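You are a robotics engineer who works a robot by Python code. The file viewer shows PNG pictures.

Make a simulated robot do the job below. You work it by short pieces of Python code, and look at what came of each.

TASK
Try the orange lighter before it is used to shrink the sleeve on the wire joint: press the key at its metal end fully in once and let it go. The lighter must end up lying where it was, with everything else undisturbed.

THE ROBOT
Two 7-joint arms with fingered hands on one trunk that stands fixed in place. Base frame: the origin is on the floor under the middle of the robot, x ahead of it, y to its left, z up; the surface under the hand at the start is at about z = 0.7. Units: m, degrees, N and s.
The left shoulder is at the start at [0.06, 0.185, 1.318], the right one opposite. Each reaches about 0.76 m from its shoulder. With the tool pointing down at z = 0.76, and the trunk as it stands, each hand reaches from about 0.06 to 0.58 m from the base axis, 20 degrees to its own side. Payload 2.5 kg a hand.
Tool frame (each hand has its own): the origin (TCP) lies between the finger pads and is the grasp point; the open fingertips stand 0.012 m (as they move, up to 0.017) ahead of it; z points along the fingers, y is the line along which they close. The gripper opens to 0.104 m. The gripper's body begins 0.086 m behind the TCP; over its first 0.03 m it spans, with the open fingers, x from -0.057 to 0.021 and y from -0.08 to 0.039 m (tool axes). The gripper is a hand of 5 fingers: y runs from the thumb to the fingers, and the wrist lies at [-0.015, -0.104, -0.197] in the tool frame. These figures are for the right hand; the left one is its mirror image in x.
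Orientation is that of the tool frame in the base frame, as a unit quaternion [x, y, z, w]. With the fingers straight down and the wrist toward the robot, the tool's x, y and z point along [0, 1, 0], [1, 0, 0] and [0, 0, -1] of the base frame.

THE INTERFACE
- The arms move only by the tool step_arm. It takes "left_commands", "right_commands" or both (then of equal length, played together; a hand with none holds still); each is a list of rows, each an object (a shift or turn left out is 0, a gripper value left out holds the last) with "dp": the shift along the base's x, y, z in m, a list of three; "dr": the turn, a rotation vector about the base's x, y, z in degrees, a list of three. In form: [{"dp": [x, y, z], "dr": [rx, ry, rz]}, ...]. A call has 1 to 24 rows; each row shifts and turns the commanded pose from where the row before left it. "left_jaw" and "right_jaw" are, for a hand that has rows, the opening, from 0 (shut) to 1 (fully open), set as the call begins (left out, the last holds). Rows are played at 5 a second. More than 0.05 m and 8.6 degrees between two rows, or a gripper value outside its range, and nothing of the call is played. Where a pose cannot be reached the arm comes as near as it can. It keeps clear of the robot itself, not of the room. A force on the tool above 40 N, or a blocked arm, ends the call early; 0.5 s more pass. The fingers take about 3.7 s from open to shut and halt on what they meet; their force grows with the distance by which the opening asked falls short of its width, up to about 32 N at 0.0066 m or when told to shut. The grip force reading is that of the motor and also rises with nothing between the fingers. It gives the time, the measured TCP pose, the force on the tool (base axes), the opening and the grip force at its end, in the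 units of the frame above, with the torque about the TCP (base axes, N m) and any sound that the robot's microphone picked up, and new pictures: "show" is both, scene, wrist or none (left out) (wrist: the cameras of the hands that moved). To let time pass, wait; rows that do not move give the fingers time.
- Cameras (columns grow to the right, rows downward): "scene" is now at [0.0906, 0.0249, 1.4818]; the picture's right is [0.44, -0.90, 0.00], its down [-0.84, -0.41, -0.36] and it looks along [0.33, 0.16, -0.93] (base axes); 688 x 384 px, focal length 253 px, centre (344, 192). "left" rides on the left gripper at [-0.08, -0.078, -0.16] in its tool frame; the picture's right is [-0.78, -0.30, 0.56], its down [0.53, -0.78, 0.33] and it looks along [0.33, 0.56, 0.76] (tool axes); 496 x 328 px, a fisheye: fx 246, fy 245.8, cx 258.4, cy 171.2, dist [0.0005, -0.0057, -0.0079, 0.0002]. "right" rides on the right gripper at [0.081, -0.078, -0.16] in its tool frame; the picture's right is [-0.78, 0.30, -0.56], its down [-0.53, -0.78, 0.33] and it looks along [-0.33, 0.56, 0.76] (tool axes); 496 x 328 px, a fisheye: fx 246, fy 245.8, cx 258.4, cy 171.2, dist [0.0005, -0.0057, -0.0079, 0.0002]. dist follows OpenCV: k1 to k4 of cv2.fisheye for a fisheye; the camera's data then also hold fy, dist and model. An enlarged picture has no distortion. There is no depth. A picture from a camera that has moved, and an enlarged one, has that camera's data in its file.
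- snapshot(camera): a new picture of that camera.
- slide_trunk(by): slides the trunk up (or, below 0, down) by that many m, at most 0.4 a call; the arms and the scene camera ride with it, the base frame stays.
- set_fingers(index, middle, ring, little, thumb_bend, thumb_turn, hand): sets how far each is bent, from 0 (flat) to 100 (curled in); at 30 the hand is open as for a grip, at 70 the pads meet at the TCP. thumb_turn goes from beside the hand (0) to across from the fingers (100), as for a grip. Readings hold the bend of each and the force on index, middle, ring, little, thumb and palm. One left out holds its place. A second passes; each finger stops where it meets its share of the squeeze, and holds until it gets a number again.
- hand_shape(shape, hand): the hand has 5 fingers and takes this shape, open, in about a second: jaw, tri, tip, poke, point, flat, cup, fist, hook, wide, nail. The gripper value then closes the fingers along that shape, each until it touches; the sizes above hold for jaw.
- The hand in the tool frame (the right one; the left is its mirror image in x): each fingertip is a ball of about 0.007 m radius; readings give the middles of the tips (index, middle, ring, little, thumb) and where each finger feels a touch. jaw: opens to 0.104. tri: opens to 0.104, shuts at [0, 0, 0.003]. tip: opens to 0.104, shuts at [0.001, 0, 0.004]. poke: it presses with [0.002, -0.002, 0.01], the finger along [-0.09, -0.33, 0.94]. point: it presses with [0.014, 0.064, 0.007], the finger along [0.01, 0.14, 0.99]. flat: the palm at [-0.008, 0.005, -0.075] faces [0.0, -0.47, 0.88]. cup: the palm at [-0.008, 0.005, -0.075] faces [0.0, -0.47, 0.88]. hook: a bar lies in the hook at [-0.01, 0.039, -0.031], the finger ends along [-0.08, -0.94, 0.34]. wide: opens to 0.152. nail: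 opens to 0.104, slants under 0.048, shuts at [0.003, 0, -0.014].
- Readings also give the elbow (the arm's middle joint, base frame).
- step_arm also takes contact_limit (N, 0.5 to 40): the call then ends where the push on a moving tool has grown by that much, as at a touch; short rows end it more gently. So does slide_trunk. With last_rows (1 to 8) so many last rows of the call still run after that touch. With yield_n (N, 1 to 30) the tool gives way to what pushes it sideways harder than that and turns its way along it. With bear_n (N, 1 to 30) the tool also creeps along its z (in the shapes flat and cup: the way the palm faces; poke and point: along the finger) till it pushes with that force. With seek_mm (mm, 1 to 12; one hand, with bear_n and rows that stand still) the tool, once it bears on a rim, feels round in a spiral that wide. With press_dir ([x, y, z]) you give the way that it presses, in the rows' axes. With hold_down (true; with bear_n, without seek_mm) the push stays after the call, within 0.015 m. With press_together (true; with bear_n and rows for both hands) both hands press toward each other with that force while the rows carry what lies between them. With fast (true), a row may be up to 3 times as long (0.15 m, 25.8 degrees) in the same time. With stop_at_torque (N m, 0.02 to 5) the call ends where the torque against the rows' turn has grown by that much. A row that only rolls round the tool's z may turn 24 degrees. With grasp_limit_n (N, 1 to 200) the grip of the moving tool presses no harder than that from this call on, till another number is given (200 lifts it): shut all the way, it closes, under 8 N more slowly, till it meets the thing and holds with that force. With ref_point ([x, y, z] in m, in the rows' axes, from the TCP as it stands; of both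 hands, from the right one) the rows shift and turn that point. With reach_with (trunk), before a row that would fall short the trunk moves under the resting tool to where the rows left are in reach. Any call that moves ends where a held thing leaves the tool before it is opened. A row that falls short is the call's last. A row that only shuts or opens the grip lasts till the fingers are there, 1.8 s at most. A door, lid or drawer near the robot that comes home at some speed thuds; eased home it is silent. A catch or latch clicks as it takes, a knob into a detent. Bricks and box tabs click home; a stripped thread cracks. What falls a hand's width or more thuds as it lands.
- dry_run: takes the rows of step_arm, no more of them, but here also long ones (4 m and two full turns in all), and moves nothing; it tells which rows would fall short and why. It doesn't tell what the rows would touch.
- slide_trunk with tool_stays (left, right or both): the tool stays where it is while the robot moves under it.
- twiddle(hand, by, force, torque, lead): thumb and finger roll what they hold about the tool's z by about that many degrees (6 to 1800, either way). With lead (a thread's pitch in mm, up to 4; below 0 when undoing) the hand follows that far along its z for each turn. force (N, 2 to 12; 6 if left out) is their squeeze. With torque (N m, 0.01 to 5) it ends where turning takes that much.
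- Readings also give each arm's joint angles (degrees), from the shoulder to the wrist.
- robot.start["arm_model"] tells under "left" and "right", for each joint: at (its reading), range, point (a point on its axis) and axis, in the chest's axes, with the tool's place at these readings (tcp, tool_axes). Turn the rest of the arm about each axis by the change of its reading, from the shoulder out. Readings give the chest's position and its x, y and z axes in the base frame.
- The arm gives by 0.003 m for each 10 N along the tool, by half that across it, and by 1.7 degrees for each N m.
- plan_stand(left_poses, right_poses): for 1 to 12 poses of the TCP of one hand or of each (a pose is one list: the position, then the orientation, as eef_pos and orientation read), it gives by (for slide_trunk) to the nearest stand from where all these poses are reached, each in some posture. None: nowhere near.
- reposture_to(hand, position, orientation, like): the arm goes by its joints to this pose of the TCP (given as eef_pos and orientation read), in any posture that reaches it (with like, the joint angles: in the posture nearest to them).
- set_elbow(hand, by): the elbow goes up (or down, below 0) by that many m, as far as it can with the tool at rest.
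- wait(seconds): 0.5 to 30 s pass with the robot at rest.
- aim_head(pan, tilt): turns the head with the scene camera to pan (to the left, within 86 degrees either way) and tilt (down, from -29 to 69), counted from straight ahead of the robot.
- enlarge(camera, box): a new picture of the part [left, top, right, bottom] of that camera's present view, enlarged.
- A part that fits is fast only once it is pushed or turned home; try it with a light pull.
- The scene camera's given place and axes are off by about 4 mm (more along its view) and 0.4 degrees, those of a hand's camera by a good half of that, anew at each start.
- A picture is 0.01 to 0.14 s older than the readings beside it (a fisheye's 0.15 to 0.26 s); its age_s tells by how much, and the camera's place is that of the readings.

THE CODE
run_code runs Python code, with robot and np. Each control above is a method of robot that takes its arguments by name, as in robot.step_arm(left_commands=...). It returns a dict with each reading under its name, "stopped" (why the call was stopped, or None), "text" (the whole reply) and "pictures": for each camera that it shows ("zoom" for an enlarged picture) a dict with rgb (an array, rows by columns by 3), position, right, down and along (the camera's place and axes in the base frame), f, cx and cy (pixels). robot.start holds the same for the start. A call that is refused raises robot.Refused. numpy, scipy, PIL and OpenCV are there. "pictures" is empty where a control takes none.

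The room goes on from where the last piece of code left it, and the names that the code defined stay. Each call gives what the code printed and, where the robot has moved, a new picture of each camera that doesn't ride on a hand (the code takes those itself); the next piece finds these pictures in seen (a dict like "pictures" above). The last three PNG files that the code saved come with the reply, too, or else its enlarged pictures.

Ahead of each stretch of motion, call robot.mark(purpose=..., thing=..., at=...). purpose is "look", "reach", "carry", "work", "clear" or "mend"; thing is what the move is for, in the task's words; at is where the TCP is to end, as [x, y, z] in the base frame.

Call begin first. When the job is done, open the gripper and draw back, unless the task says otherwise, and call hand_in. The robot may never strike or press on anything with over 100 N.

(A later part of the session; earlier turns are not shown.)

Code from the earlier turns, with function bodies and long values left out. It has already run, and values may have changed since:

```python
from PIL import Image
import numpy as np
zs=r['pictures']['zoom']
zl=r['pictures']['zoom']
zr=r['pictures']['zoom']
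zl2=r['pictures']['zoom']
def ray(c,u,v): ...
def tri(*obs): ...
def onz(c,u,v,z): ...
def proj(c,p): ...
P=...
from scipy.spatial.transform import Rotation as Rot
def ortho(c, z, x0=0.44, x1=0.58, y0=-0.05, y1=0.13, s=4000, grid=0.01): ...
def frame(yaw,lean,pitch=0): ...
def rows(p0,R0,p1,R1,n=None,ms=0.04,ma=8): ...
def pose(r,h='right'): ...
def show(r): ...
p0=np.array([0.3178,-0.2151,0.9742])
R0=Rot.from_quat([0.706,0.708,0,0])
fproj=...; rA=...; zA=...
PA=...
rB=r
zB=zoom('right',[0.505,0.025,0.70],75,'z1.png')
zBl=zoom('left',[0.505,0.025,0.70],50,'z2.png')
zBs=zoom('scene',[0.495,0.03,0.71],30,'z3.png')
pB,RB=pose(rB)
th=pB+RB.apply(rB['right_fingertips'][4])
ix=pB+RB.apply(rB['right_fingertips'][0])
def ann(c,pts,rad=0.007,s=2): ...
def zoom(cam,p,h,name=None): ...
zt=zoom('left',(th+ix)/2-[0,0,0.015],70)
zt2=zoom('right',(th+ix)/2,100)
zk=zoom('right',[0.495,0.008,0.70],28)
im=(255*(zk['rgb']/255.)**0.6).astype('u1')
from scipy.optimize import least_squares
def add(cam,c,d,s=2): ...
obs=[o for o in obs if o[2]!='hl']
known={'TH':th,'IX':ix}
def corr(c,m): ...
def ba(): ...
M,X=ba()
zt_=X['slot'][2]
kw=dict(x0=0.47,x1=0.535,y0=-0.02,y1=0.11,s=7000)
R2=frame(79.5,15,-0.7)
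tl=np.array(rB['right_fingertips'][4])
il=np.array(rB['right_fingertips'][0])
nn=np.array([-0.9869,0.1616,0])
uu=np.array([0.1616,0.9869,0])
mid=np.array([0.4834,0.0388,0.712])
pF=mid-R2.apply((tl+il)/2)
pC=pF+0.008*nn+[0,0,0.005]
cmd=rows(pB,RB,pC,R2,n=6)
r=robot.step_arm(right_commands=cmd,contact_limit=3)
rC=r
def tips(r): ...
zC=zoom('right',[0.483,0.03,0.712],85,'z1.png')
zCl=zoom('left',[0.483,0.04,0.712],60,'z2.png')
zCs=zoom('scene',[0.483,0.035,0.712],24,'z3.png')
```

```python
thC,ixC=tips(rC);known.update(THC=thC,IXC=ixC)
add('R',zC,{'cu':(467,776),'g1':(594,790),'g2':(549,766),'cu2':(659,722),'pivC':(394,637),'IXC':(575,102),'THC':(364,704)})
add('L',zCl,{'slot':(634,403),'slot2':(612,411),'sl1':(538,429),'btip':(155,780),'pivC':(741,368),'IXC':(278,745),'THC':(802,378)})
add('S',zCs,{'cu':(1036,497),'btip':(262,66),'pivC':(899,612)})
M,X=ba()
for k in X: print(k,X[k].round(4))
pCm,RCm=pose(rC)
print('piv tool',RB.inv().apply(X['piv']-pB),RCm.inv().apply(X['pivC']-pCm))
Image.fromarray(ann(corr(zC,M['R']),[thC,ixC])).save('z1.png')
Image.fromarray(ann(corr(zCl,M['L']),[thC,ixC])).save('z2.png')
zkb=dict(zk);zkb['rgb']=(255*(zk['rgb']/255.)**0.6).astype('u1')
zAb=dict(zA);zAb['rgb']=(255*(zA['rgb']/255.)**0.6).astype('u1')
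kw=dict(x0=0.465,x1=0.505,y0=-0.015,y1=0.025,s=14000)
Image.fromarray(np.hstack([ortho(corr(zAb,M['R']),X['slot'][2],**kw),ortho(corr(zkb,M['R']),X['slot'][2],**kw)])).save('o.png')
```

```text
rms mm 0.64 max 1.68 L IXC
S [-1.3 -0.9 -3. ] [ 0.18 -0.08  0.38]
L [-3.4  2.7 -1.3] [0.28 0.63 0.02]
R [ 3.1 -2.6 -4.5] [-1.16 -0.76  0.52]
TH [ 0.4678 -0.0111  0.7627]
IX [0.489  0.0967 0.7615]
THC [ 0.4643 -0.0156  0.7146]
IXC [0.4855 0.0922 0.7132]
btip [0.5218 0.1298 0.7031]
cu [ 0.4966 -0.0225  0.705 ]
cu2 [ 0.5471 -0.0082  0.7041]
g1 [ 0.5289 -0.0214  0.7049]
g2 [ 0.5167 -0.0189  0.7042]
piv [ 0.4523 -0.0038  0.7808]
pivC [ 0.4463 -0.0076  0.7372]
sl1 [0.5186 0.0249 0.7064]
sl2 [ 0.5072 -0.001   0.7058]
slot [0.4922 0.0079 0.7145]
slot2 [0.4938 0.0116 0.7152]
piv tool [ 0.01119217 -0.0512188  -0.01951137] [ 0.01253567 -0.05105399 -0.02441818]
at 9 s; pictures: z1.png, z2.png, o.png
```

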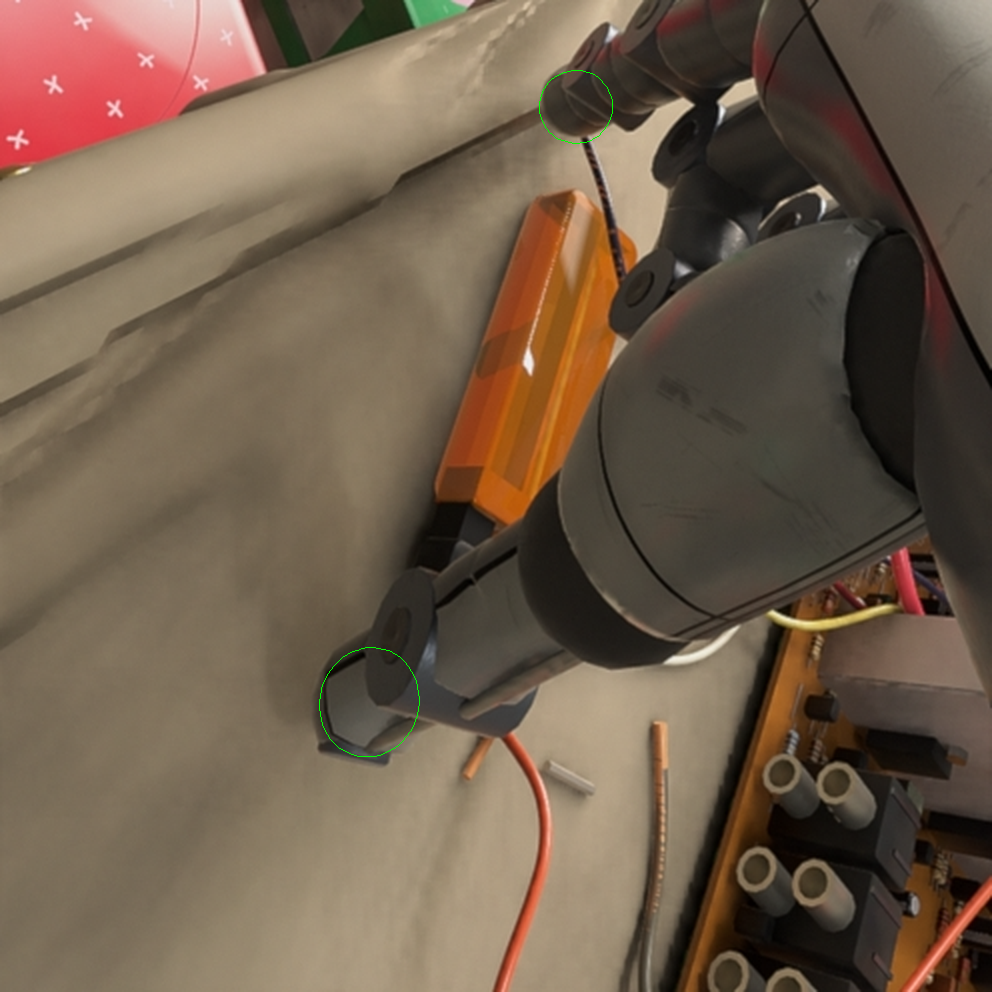

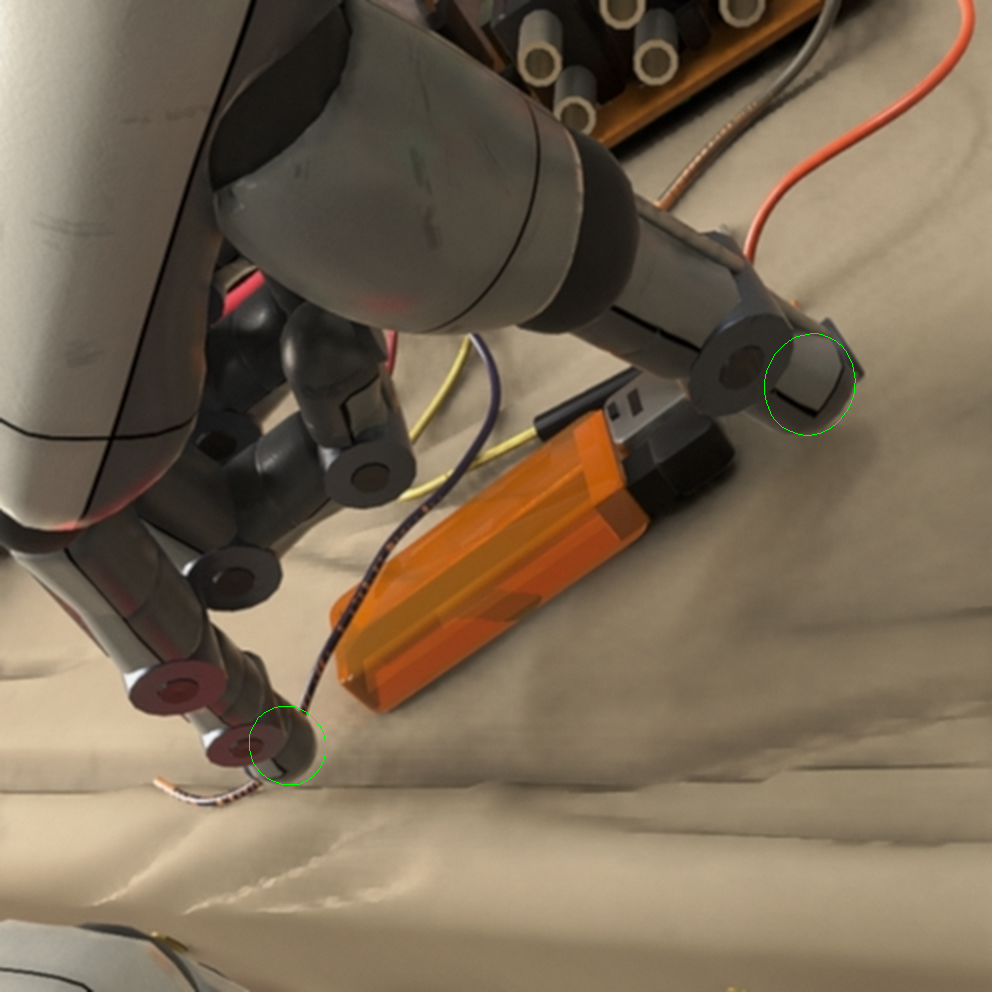

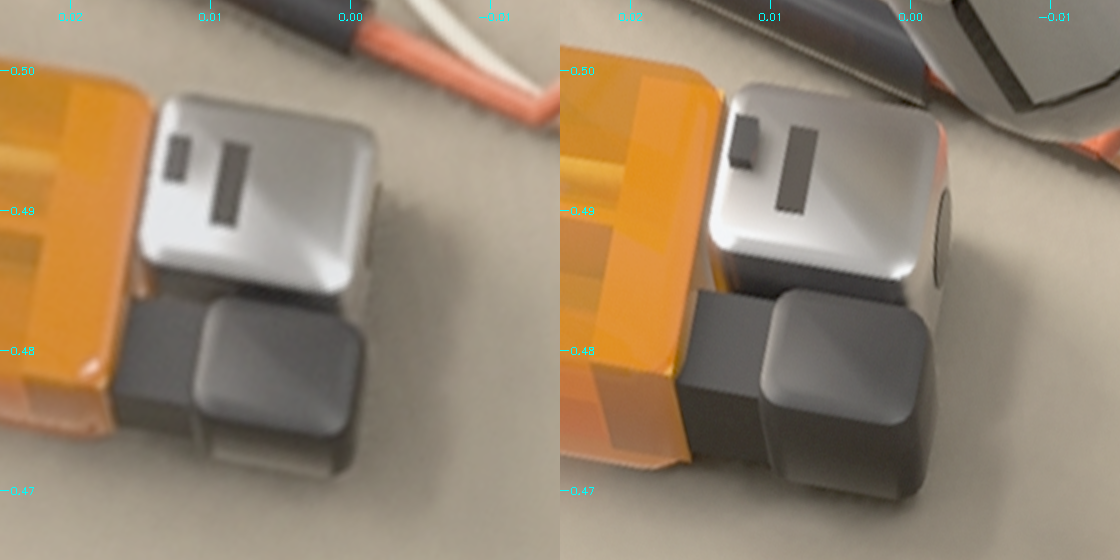

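```python
stages={'0':(p0,R0),'A':pose(rA),'B':pose(rB),'C':pose(rC)}
toolpts={'TH':('B',tl),'IX':('B',il),'THC':('C',tl),'IXC':('C',il),'piv':('B',None),'pivC':('C',None)}
def stage_of(c):
    return min(stages,key=lambda s:np.linalg.norm(stages[s][0]+stages[s][1].apply([0.081,-0.078,-0.16])-c['position']))
def ba2():
    names=sorted({o[2] for o in obs}-set(toolpts));S=list(stages);ns=len(S)
    st=[stage_of(o[1]) if o[0]=='R' else None for o in obs]
    x0=np.concatenate([np.zeros(18+6*ns),[0.011,-0.051,-0.02]]+[tri(*[(o[1],o[3],o[4]) for o in obs if o[2]==n])[0] for n in names])
    def un(x):
        M={k:x[6*i:6*i+6] for i,k in enumerate('SLR')};E={s:x[18+6*i:24+6*i] for i,s in enumerate(S)};b=18+6*ns
        X={n:x[b+3+3*i:b+6+3*i] for i,n in enumerate(names)}
        for k,(s,q) in toolpts.items():
            q=x[b:b+3] if q is None else q;X[k]=stages[s][0]+E[s][:3]+(Rot.from_rotvec(E[s][3:])*stages[s][1]).apply(q)
        return M,E,X
    def f(x):
        M,E,X=un(x);res=[]
        for (cam,c,k,u,v),s in zip(obs,st):
            o,d=ray(corr(c,M[cam]),u,v)
            if s: Q=Rot.from_rotvec(E[s][3:]);o=stages[s][0]+E[s][:3]+Q.apply(o-stages[s][0]);d=Q.apply(d)
            e=X[k]-o;res+=list((e-d*(e@d))/(0.0006 if k[:2] in('TH','IX','sl') and k[:4]!='slot' else 0.0003))
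        for k in 'SLR':
            s=1 if k=='S' else 0.6;res+=list(M[k][:3]/(0.004*s))+list(M[k][3:]/(np.radians(0.4)*s))
        for s in S: res+=list(E[s][:3]/0.001)+list(E[s][3:]/np.radians(0.25))
        return np.array(res)
    s=least_squares(f,x0,x_scale=0.001);M,E,X=un(s.x);print('chi',(s.fun**2).mean())
    for k in M: print(k,(M[k][:3]*1000).round(1),np.degrees(M[k][3:]).round(2))
    for k in E: print(k,(E[k][:3]*1000).round(1),np.degrees(E[k][3:]).round(2))
    return M,E,X
M2,E2,X2=ba2()
for k in X2: d=X2[k]-X2['slot'];print(k,X2[k].round(4),'n,u,z from slot mm',(np.array([d@nn,d@uu,d[2]])*1000).round(1))
for k,q in dict(keyout=(0.4735,0),keyin=(0.4825,-0.0012),hood=(0.484,-0.001),botnear=(0.4865,0.0775)).items():
    d=np.array([*q,0])-X['slot'];print(k,round(d@nn*1000,1),round(d@uu*1000,1))
```

```text
chi 0.37190011262705863
S [ 1.2  1.7 -1.6] [ 0.41 -0.13 -0.12]
L [-1.4  2.1  0.8] [ 0.36  0.39 -0.4 ]
R [ 1.1  1.3 -3.2] [-0.35 -0.22  0.02]
0 [ 0.9  1.  -0.2] [-0.11 -0.34  0.11]
A [ 0.  -1.4 -0.4] [-0.3   0.13 -0.3 ]
B [-0.1 -0.5 -1. ] [-0.37 -0.07  0.23]
C [-0.6  0.6  1.6] [-0.05  0.33 -0.08]
btip [0.5239 0.1303 0.7013] n,u,z from slot mm [ -7.5 125.3 -10.5]
cu [ 0.5012 -0.0226  0.7023] n,u,z from slot mm [ -9.8 -29.2  -9.6]
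cu2 [ 0.5516 -0.0077  0.7022] n,u,z from slot mm [-57.1  -6.4  -9.6]
g1 [ 0.5336 -0.0211  0.7026] n,u,z from slot mm [-41.5 -22.6  -9.3]
g2 [ 0.5214 -0.0187  0.7018] n,u,z from slot mm [-29.1 -22.2 -10. ]
sl1 [0.5227 0.0252 0.704 ] n,u,z from slot mm [-23.2  21.3  -7.9]
sl2 [ 0.5115 -0.0011  0.7036] n,u,z from slot mm [-16.4  -6.4  -8.2]
slot [0.4963 0.0078 0.7118] n,u,z from slot mm [0. 0. 0.]
slot2 [0.4979 0.0116 0.7125] n,u,z from slot mm [-1.   3.9  0.7]
TH [ 0.4679 -0.0117  0.7621] n,u,z from slot mm [ 24.8 -23.8  50.2]
IX [0.4887 0.0962 0.7602] n,u,z from slot mm [21.8 85.9 48.4]
THC [ 0.4636 -0.015   0.7163] n,u,z from slot mm [ 28.6 -27.8   4.5]
IXC [0.4849 0.0927 0.7147] n,u,z from slot mm [25.  82.   2.9]
piv [ 0.4546 -0.0044  0.7794] n,u,z from slot mm [ 39.1 -18.8  67.6]
pivC [ 0.4505 -0.0077  0.7338] n,u,z from slot mm [ 42.7 -22.7  22. ]
keyout 17.2 -10.8
keyin 8.1 -10.5
hood 6.6 -10.1
botnear 16.9 67.8
at 9 s; pictures: none, as the robot has not moved
```

```python
cmd=[{'dp':(-0.0035*nn+[0,0,-0.001]+0.0005*uu).tolist()}]*2+[{'dp':(-0.0005*nn+[0,0,-0.0008]).tolist()}]*10
r=robot.step_arm(right_commands=cmd,contact_limit=2);show(r);rD=r;print(tips(r))
zD=zoom('right',[0.483,0.03,0.712],85,'z1.png')
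zDl=zoom('left',[0.483,0.04,0.712],60,'z2.png')
zDs=zoom('scene',[0.483,0.035,0.712],24,'z3.png')
```

```text
stopped stopped in row 12 (right hand): the force on the tool changed by as much as was asked; the commanded pose now lies on the row's line, as far along as the tool got
time: 12.2
right_eef_pos: [0.4846, 0.0392, 0.7096]
right_orientation: [0.092, 0.987, -0.011, 0.13]
right_ft_force: [-1.0, 0.1, 1.0]
right_wrist_torque: [-0.05, 0.03, 0.02]
right_width: 0.0937
right_grip_force: 0.0
right_shape: tip
right_bend: [33.0, 93.0, 95.0, 96.0, 34.0, 98.0]
right_finger forces: [0.2, 0.0, 0.1, 0.1, 0.7, 0.0]
right_fingertips: [[-0.0007, 0.0542, 0.0041], [-0.0092, -0.0037, -0.0473], [-0.025, -0.0077, -0.0553], [-0.0368, -0.008, -0.0624], [-0.0002, -0.0556, 0.0023]]
right_touch: [-, -, -, -, [0.0014, -0.0548, 0.0094]]
right_joint angles: [37.3, 11.7, -53.7, 70.5, 50.7, -50.2, -47.6]
right_elbow: [0.2316, -0.2238, 0.9337]
right joints allow a turn about the tool's z of: [50.0, -50.0]
chest position: [-0.0004, 0.001, 1.1379]
stopped in row 12 (right hand): the force on the tool changed by as much as was asked; the commanded pose now lies on the row's line, as far along as the tool got
(array([ 0.47511565, -0.01558577,  0.70730737]), array([0.49631031, 0.09215673, 0.70594034]))
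at 12 s; pictures: scene, z1.png, z2.png, z3.png
```

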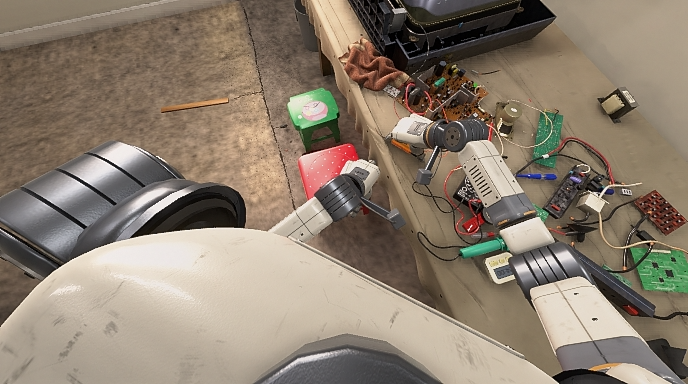

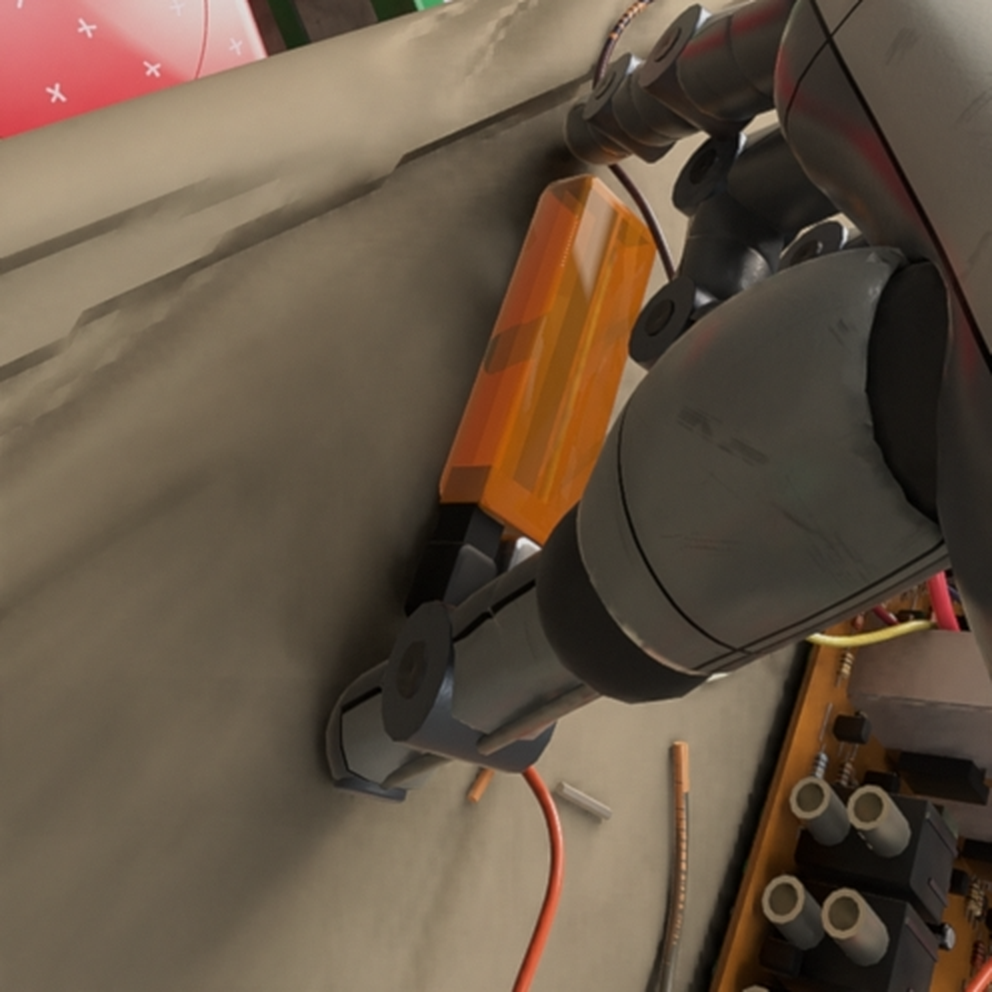

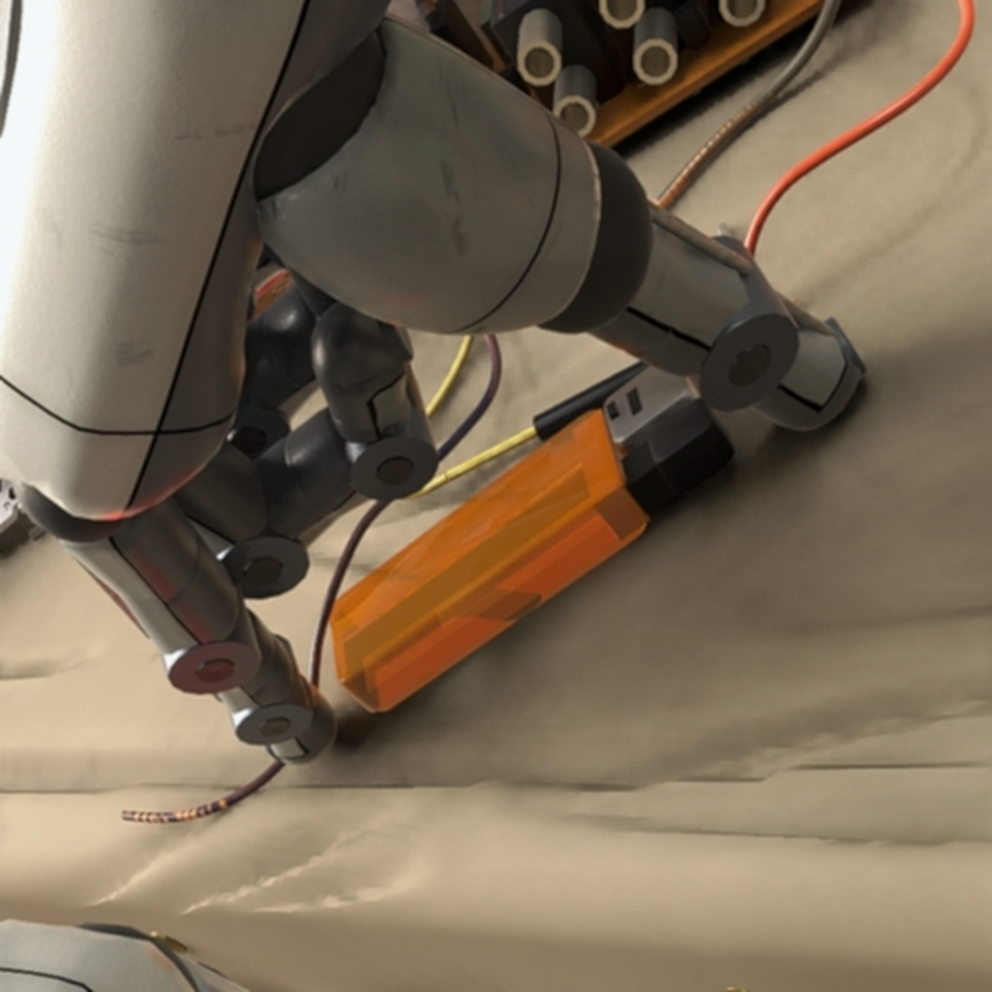

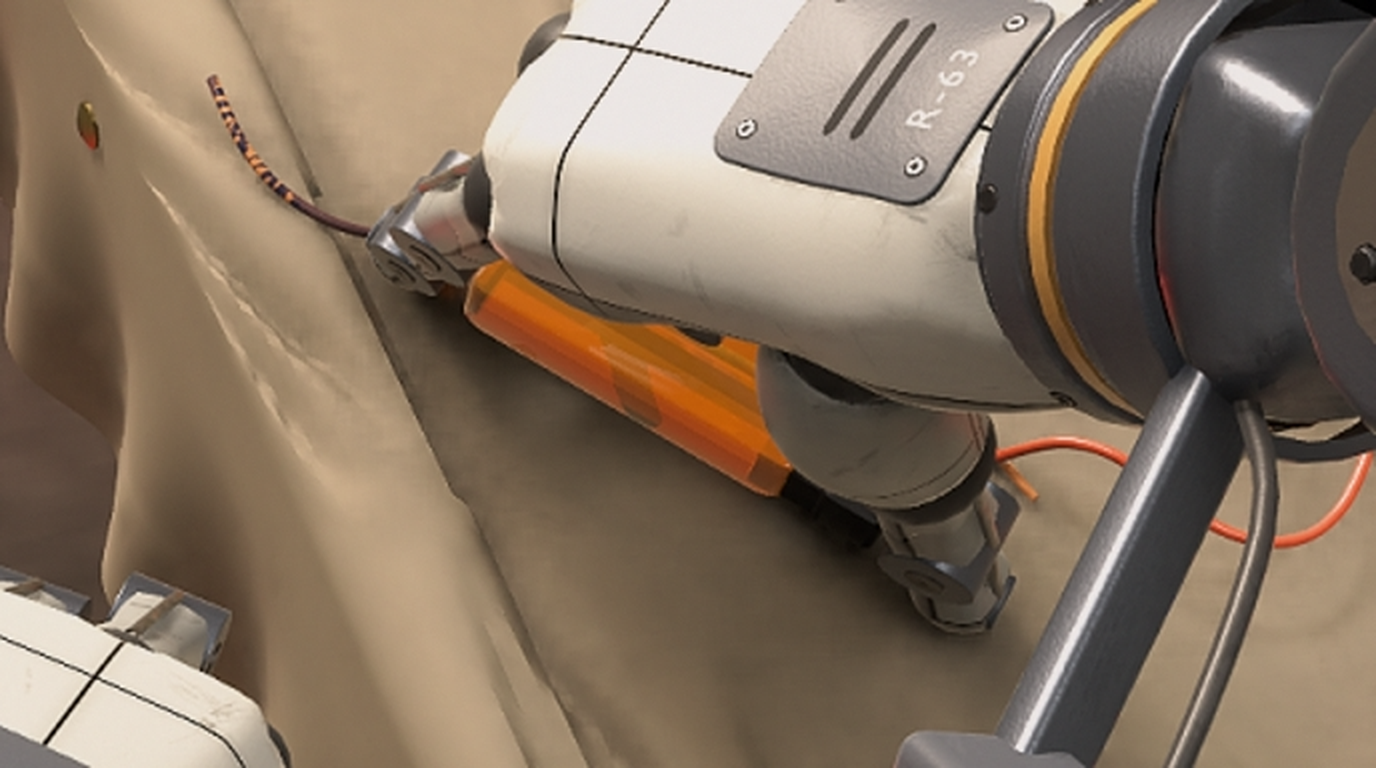

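```python
stages['D']=pose(rD);toolpts.update(THD=('D',tl),IXD=('D',il),pivD=('D',None))
add('R',zD,{'cu':(473,797),'g1':(609,815),'g2':(560,788),'cu2':(680,742),'pivD':(411,670)})
add('L',zDl,{'pivD':(750,364)})
add('S',zDs,{'pivD':(924,582)})
import inspect
def ba3():
    names=sorted({o[2] for o in obs}-set(toolpts));S=list(stages);ns=len(S)
    st=[stage_of(o[1]) if o[0]=='R' else None for o in obs]
    x0=np.concatenate([np.zeros(18+6*ns),[0.011,-0.051,-0.02]]+[tri(*[(o[1],o[3],o[4]) for o in obs if o[2]==n])[0] for n in names])
    def un(x):
        M={k:x[6*i:6*i+6] for i,k in enumerate('SLR')};E={s:x[18+6*i:24+6*i] for i,s in enumerate(S)};b=18+6*ns
        X={n:x[b+3+3*i:b+6+3*i] for i,n in enumerate(names)}
        for k,(s,q) in toolpts.items():
            q=x[b:b+3] if q is None else q;X[k]=stages[s][0]+E[s][:3]+(Rot.from_rotvec(E[s][3:])*stages[s][1]).apply(q)
        return M,E,X
    def f(x):
        M,E,X=un(x);res=[]
        for (cam,c,k,u,v),s in zip(obs,st):
            o,d=ray(corr(c,M[cam]),u,v)
            if s: Q=Rot.from_rotvec(E[s][3:]);o=stages[s][0]+E[s][:3]+Q.apply(o-stages[s][0]);d=Q.apply(d)
            e=X[k]-o;res+=list((e-d*(e@d))/(0.0006 if k[:2] in('TH','IX','sl') and k[:4]!='slot' else 0.0003))
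        for k in 'SLR':
            s=1 if k=='S' else 0.6;res+=list(M[k][:3]/(0.004*s))+list(M[k][3:]/(np.radians(0.4)*s))
        for s in S: res+=list(E[s][:3]/0.001)+list(E[s][3:]/np.radians(0.25))
        res+=[(X['THD'][2]-0.0073-((X['g1'][2]+X['g2'][2])/2-0.001))/0.0003]
        return np.array(res)
    s=least_squares(f,x0,x_scale=0.001);M,E,X=un(s.x);print('chi',(s.fun**2).mean())
    for k in M: print(k,(M[k][:3]*1000).round(1),np.degrees(M[k][3:]).round(2))
    for k in E: print(k,(E[k][:3]*1000).round(1),np.degrees(E[k][3:]).round(2))
    return M,E,X
M3,E3,X3=ba3()
for k in X3: d=X3[k]-X3['slot'];print(k,X3[k].round(4),'n,u,z from slot mm',(np.array([d@nn,d@uu,d[2]])*1000).round(1))
def gam(c,g=0.55,s=2): return Image.fromarray((255*(c['rgb']/255.)**g).astype('u1')).resize((c['rgb'].shape[1]*s,c['rgb'].shape[0]*s),Image.LANCZOS)
kD=zoom('right',[0.478,0.002,0.706],35);gam(kD).save('z1.png')
kDl=zoom('left',[0.478,0.002,0.706],25);gam(kDl).save('z2.png')
```

```text
chi 0.4335571757315656
S [ 0.6  1.4 -1. ] [ 0.42 -0.08 -0.11]
L [-0.9  2.2  1.3] [ 0.37  0.33 -0.44]
R [ 1.1  1.4 -2.8] [-0.35 -0.22  0.02]
0 [ 1.   1.  -0.1] [-0.1  -0.37  0.13]
A [ 0.1 -1.4 -0.4] [-0.3   0.11 -0.29]
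B [-0.2 -0.4 -1.2] [-0.46 -0.19  0.17]
C [-0.7  0.7  1.5] [-0.13  0.22 -0.18]
D [ 0.  -0.3  0.4] [0.06 0.25 0.11]
btip [0.5245 0.1306 0.7007] n,u,z from slot mm [ -7.5 125.4 -10.5]
cu [ 0.5018 -0.0224  0.7016] n,u,z from slot mm [ -9.8 -29.2  -9.6]
cu2 [ 0.5522 -0.0075  0.7017] n,u,z from slot mm [-57.1  -6.4  -9.4]
g1 [ 0.5343 -0.021   0.702 ] n,u,z from slot mm [-41.6 -22.6  -9.2]
g2 [ 0.5221 -0.0186  0.7011] n,u,z from slot mm [-29.2 -22.2 -10.1]
sl1 [0.5233 0.0253 0.7034] n,u,z from slot mm [-23.3  21.4  -7.8]
sl2 [ 0.5121 -0.001   0.703 ] n,u,z from slot mm [-16.4  -6.4  -8.2]
slot [0.4969 0.008  0.7112] n,u,z from slot mm [0. 0. 0.]
slot2 [0.4985 0.0118 0.7119] n,u,z from slot mm [-1.   4.   0.7]
TH [ 0.4678 -0.0115  0.7619] n,u,z from slot mm [ 25.5 -24.   50.8]
IX [0.4887 0.0963 0.76  ] n,u,z from slot mm [22.4 85.8 48.8]
THC [ 0.4634 -0.0148  0.7162] n,u,z from slot mm [ 29.4 -28.    5.1]
IXC [0.4849 0.0928 0.7145] n,u,z from slot mm [25.5 81.8  3.4]
piv [ 0.4554 -0.0043  0.7787] n,u,z from slot mm [ 39.  -18.8  67.5]
pivC [ 0.4511 -0.0076  0.7331] n,u,z from slot mm [ 42.7 -22.8  22. ]
THD [ 0.4752 -0.0159  0.7077] n,u,z from slot mm [ 17.5 -27.1  -3.4]
IXD [0.4962 0.0918 0.7064] n,u,z from slot mm [14.2 82.6 -4.8]
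pivD [ 0.4629 -0.0088  0.7246] n,u,z from slot mm [ 30.8 -22.1  13.5]
at 12 s; pictures: z1.png, z2.png
```

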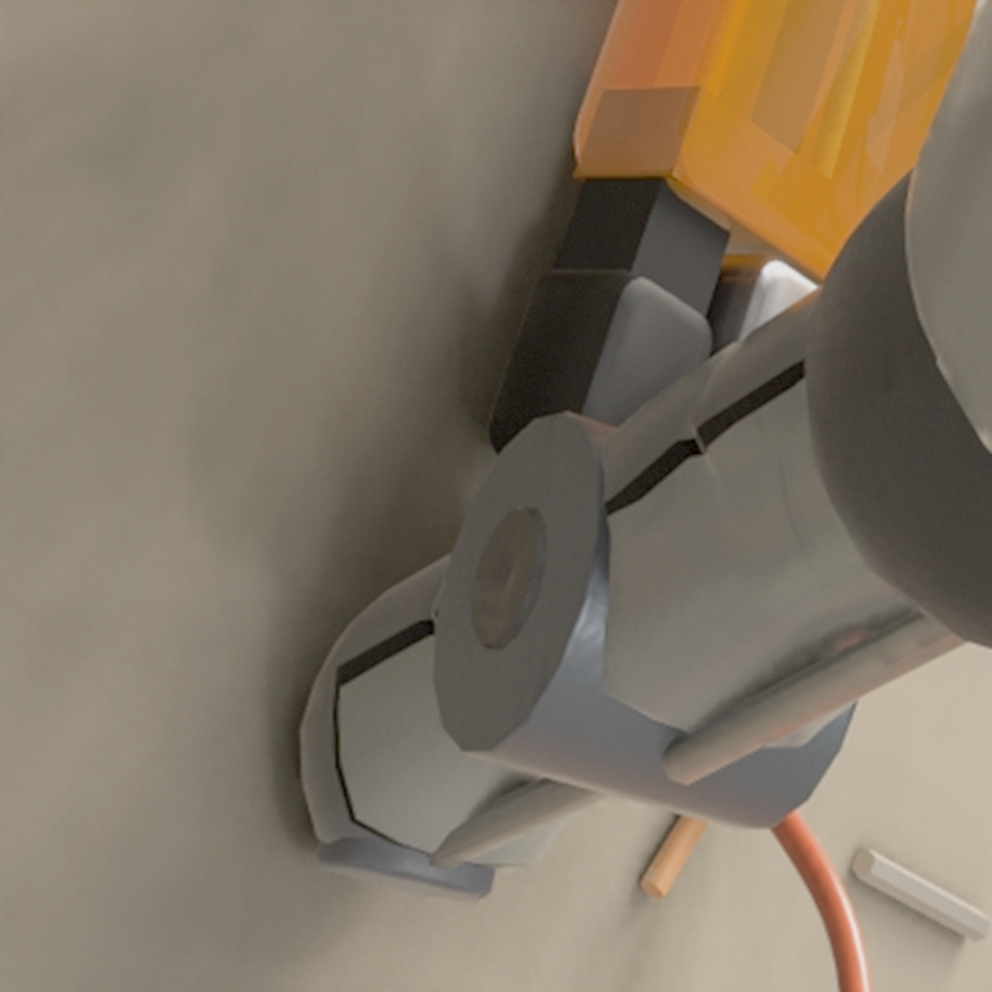

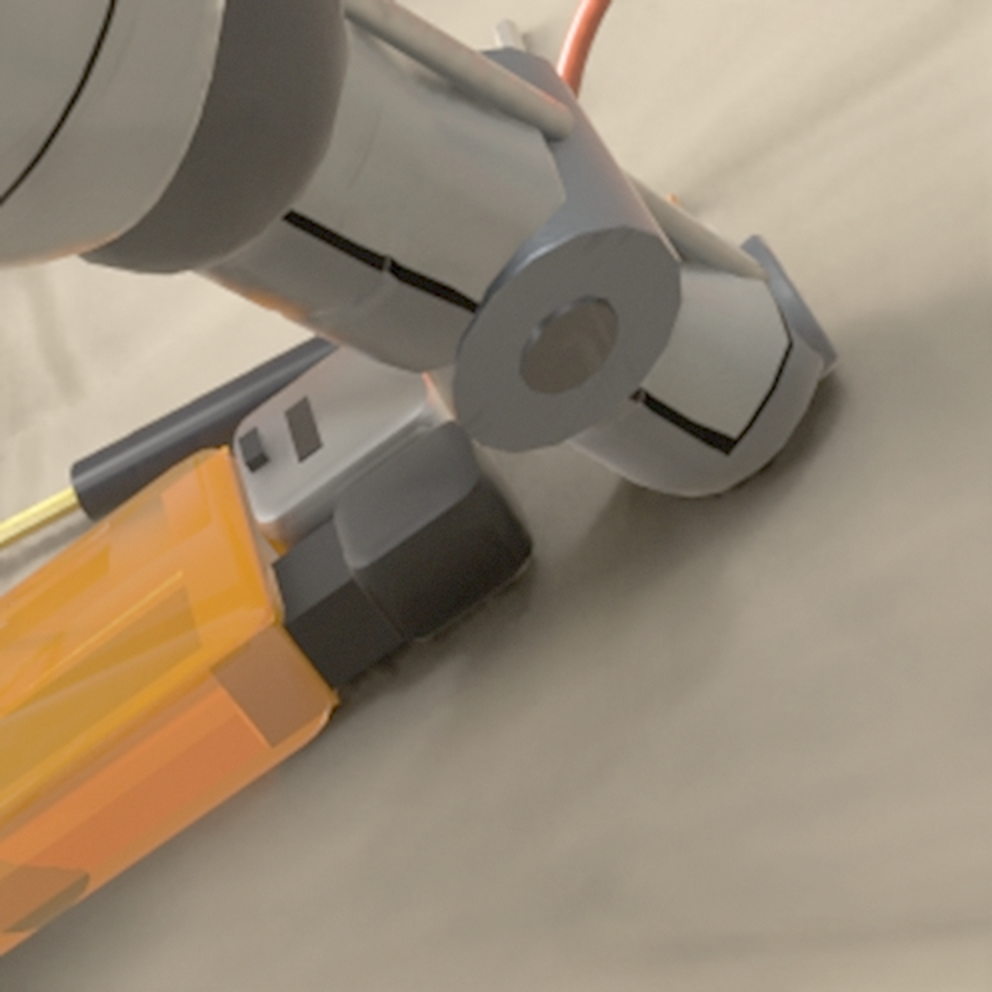

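```python
cmd=[{'dp':(-0.0011*nn+[0,0,0.0003]).tolist()}]*3
r=robot.step_arm(right_commands=cmd,right_jaw=0.80);show(r);rE=r;print(tips(r))
kE=zoom('right',[0.478,0.002,0.706],35);gam(kE).save('z1.png')
kEl=zoom('left',[0.478,0.002,0.706],25);gam(kEl).save('z2.png')
zE=zoom('right',[0.483,0.03,0.712],85,'z3.png')
```

```text
stopped None
time: 13.2
right_eef_pos: [0.4876, 0.0385, 0.7118]
right_orientation: [0.092, 0.987, -0.01, 0.13]
right_ft_force: [-0.1, 0.5, 3.4]
right_wrist_torque: [-0.12, 0.0, 0.0]
right_width: 0.0847
right_grip_force: 14.6
right_shape: tip
right_bend: [42.0, 96.0, 98.0, 99.0, 37.0, 100.0]
right_finger forces: [20.5, 0.1, 0.0, 0.0, 22.8, 0.0]
right_fingertips: [[-0.0001, 0.0414, 0.0055], [-0.0093, -0.0045, -0.0533], [-0.0248, -0.0075, -0.0594], [-0.0364, -0.0082, -0.0655], [0.0004, -0.0429, 0.0039]]
right_touch: [[-0.0002, 0.0392, 0.0064], -, -, -, [-0.0006, -0.0391, 0.0037]]
right_joint angles: [37.8, 11.7, -53.6, 70.1, 51.2, -50.3, -47.9]
right_elbow: [0.2324, -0.2243, 0.9355]
right joints allow a turn about the tool's z of: [50.0, -50.0]
chest position: [-0.0005, 0.001, 1.1379]
heard: click
(array([ 0.48030888, -0.00376365,  0.70774984]), array([0.49672574, 0.07893251, 0.70668604]))
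at 13 s; pictures: scene, z1.png, z2.png, z3.png
```

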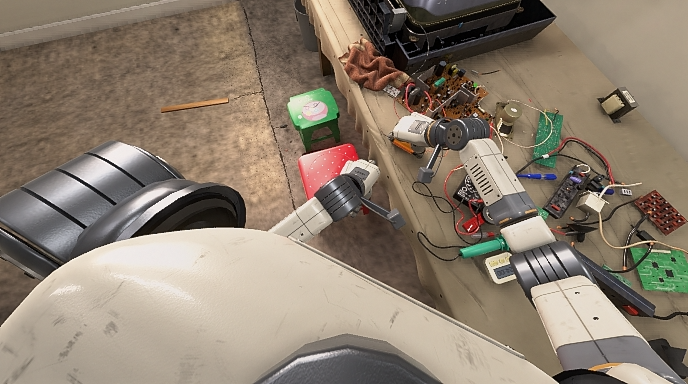

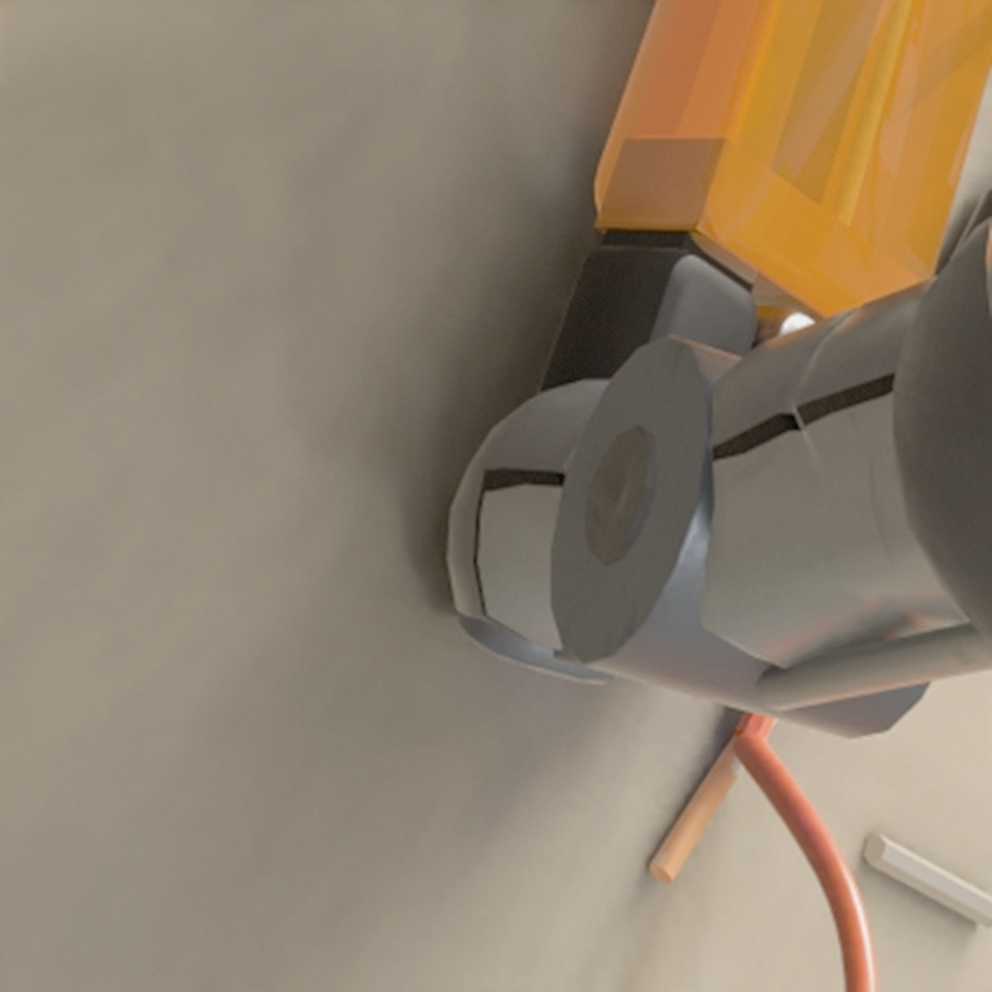

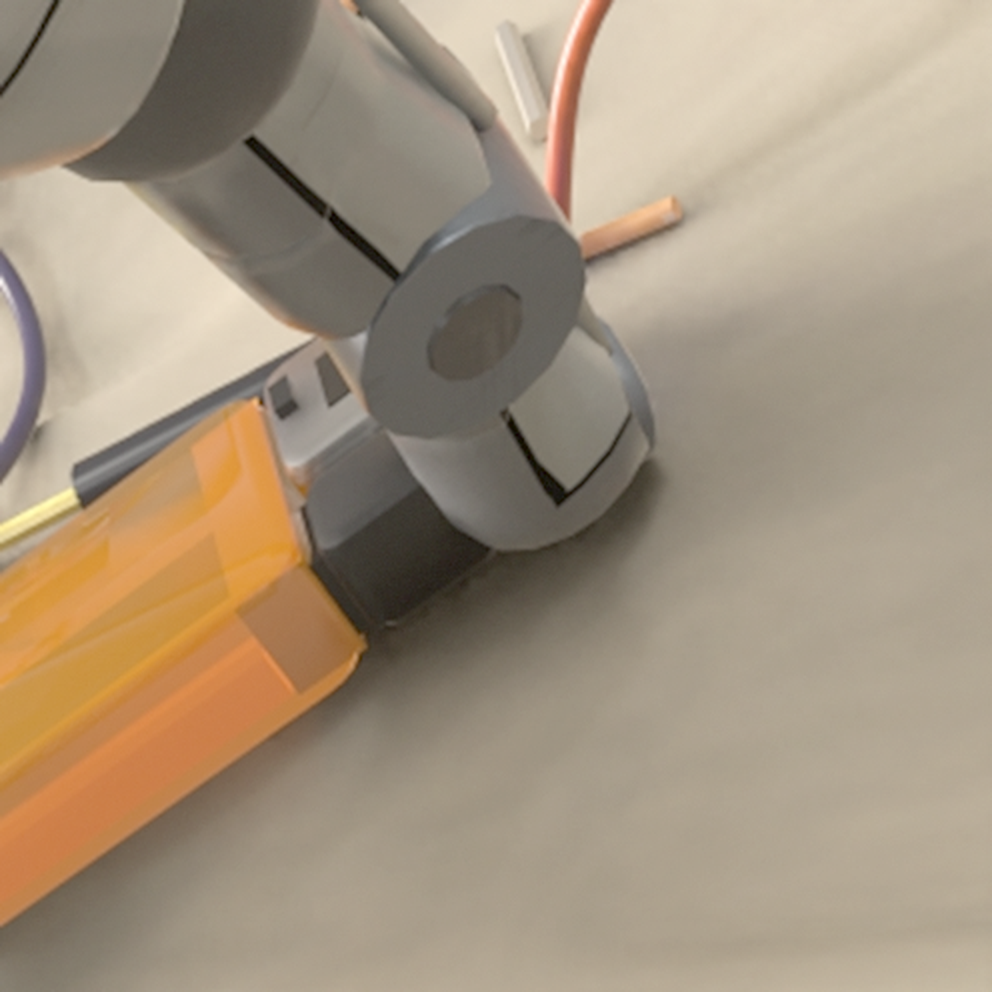

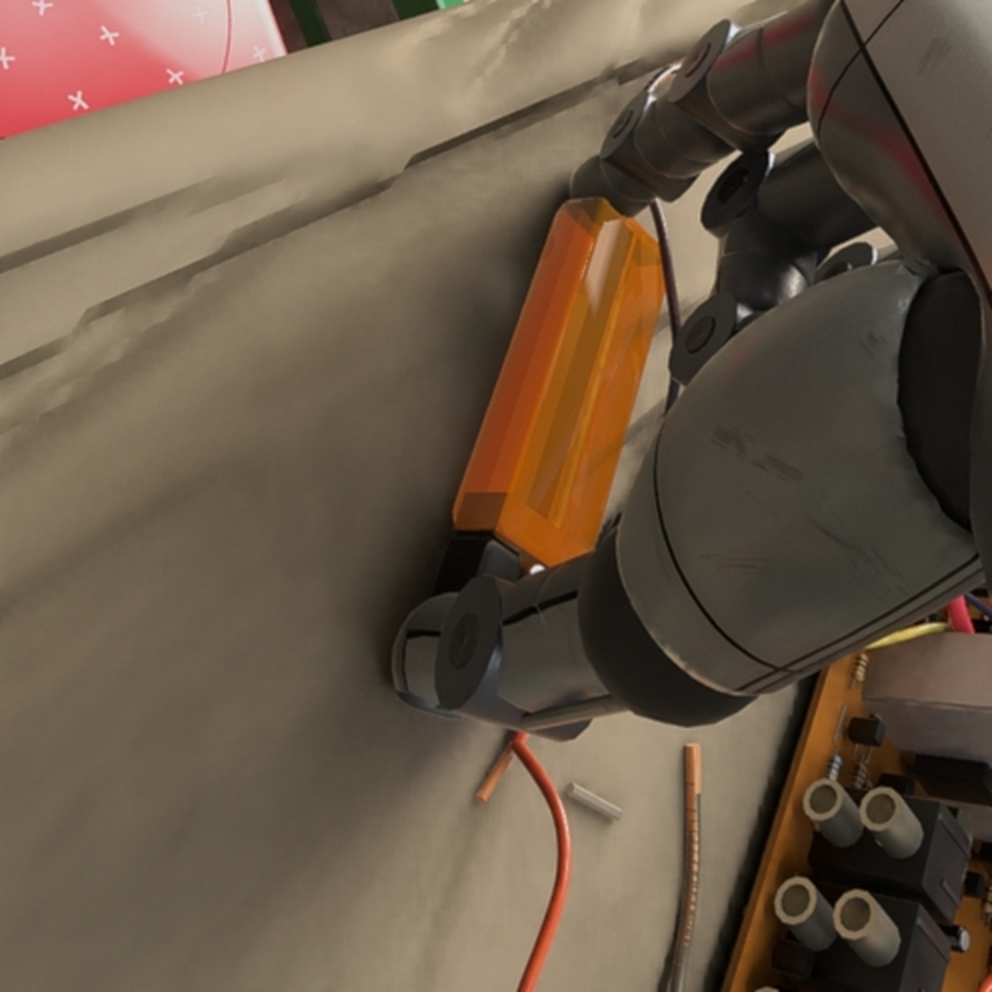

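```python
robot.mark(purpose='work',thing='key of the orange lighter',at=[0.4876,0.0385,0.7118])
s=robot.snapshot(camera='right');show(s)
kF=zoom('right',[0.484,0.010,0.707],18);gam(kF,0.45).save('z1.png')
kFl=zoom('left',[0.484,0.008,0.707],14);gam(kFl,0.45).save('z2.png')
for c,a,b in ((kD,(666,180),(630,272)),(kE,(692,233),(686,250))):
    c2=corr(c,M3['R']);print((onz(c2,a[0]/2,a[1]/2,0.710)-onz(c2,b[0]/2,b[1]/2,0.710))@uu)
```

```text
stopped None
taken
0.006246329999999991
0.0012166000000000052
at 13 s; pictures: z1.png, z2.png
```

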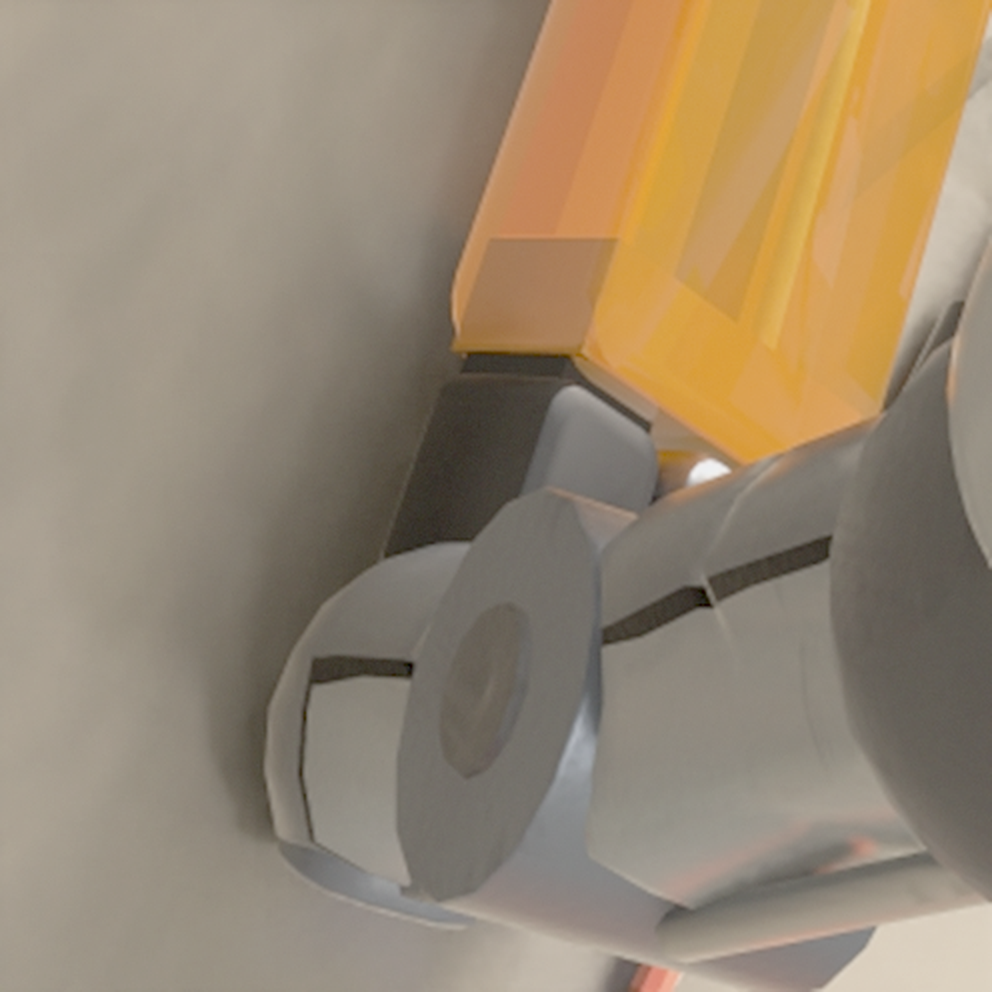

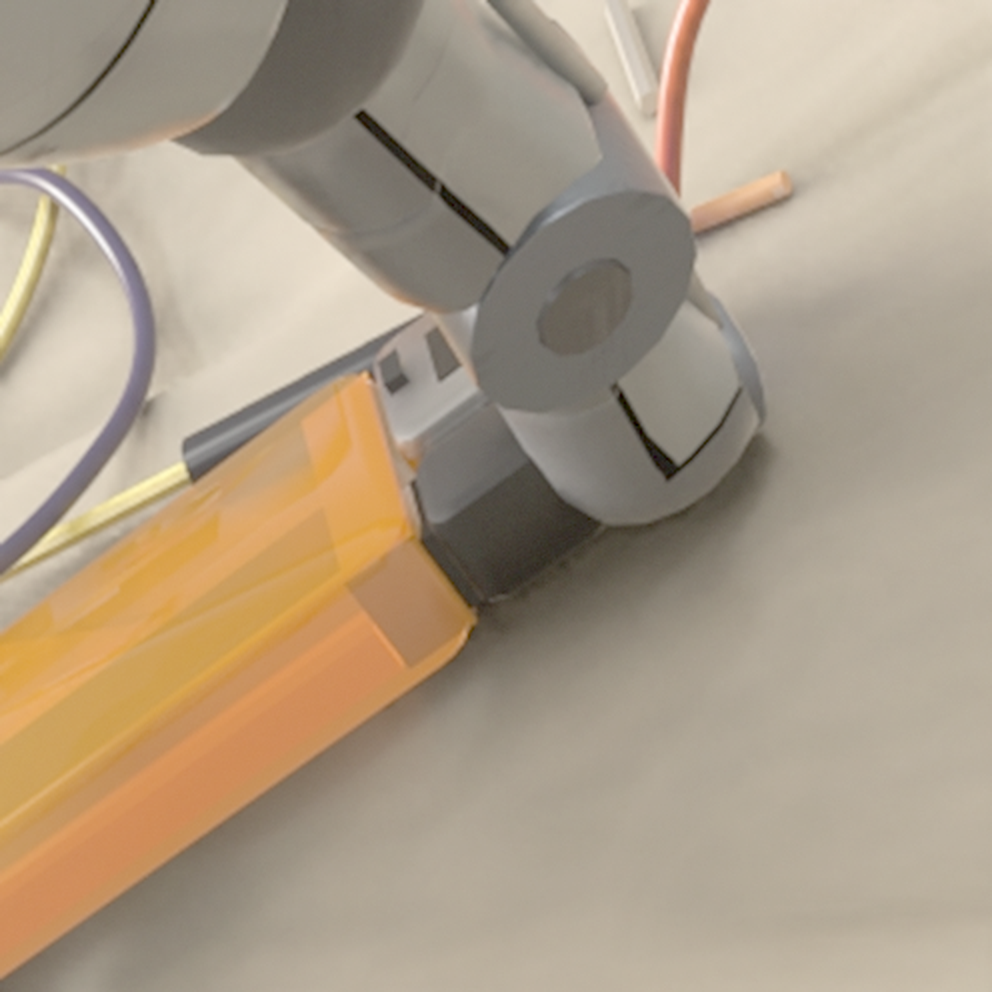

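```python
r=robot.step_arm(right_commands=[{'dp':[0,0,0]}],right_jaw=0.73);show(r);rG=r
kG=zoom('right',[0.484,0.010,0.707],18);gam(kG,0.45).save('z1.png')
kGl=zoom('left',[0.484,0.008,0.707],14);gam(kGl,0.45).save('z2.png')
```

```text
stopped None
time: 13.9
right_eef_pos: [0.4878, 0.0385, 0.7117]
right_orientation: [0.092, 0.987, -0.01, 0.13]
right_ft_force: [-0.5, 0.0, 2.6]
right_mean force: [-0.14, 0.09, 3.25]
right_wrist_torque: [-0.03, -0.01, -0.04]
right_width: 0.0825
right_grip_force: 32.1
right_shape: tip
right_bend: [42.0, 100.0, 100.0, 100.0, 37.0, 100.0]
right_finger forces: [29.2, 0.2, 0.0, 0.1, 29.0, 0.0]
right_fingertips: [[-0.0001, 0.0414, 0.0055], [-0.0092, -0.0038, -0.0578], [-0.025, -0.0055, -0.065], [-0.0373, -0.0066, -0.0699], [-0.0007, -0.0439, 0.004]]
right_touch: [[-0.0001, 0.0393, 0.0056], -, -, -, [-0.0011, -0.0391, 0.0043]]
right_joint angles: [37.8, 11.6, -53.5, 70.0, 51.2, -50.3, -48.0]
right_elbow: [0.2346, -0.2246, 0.9343]
right joints allow a turn about the tool's z of: [50.0, -50.0]
chest position: [-0.0007, 0.0009, 1.138]
at 14 s; pictures: scene, z1.png, z2.png
```

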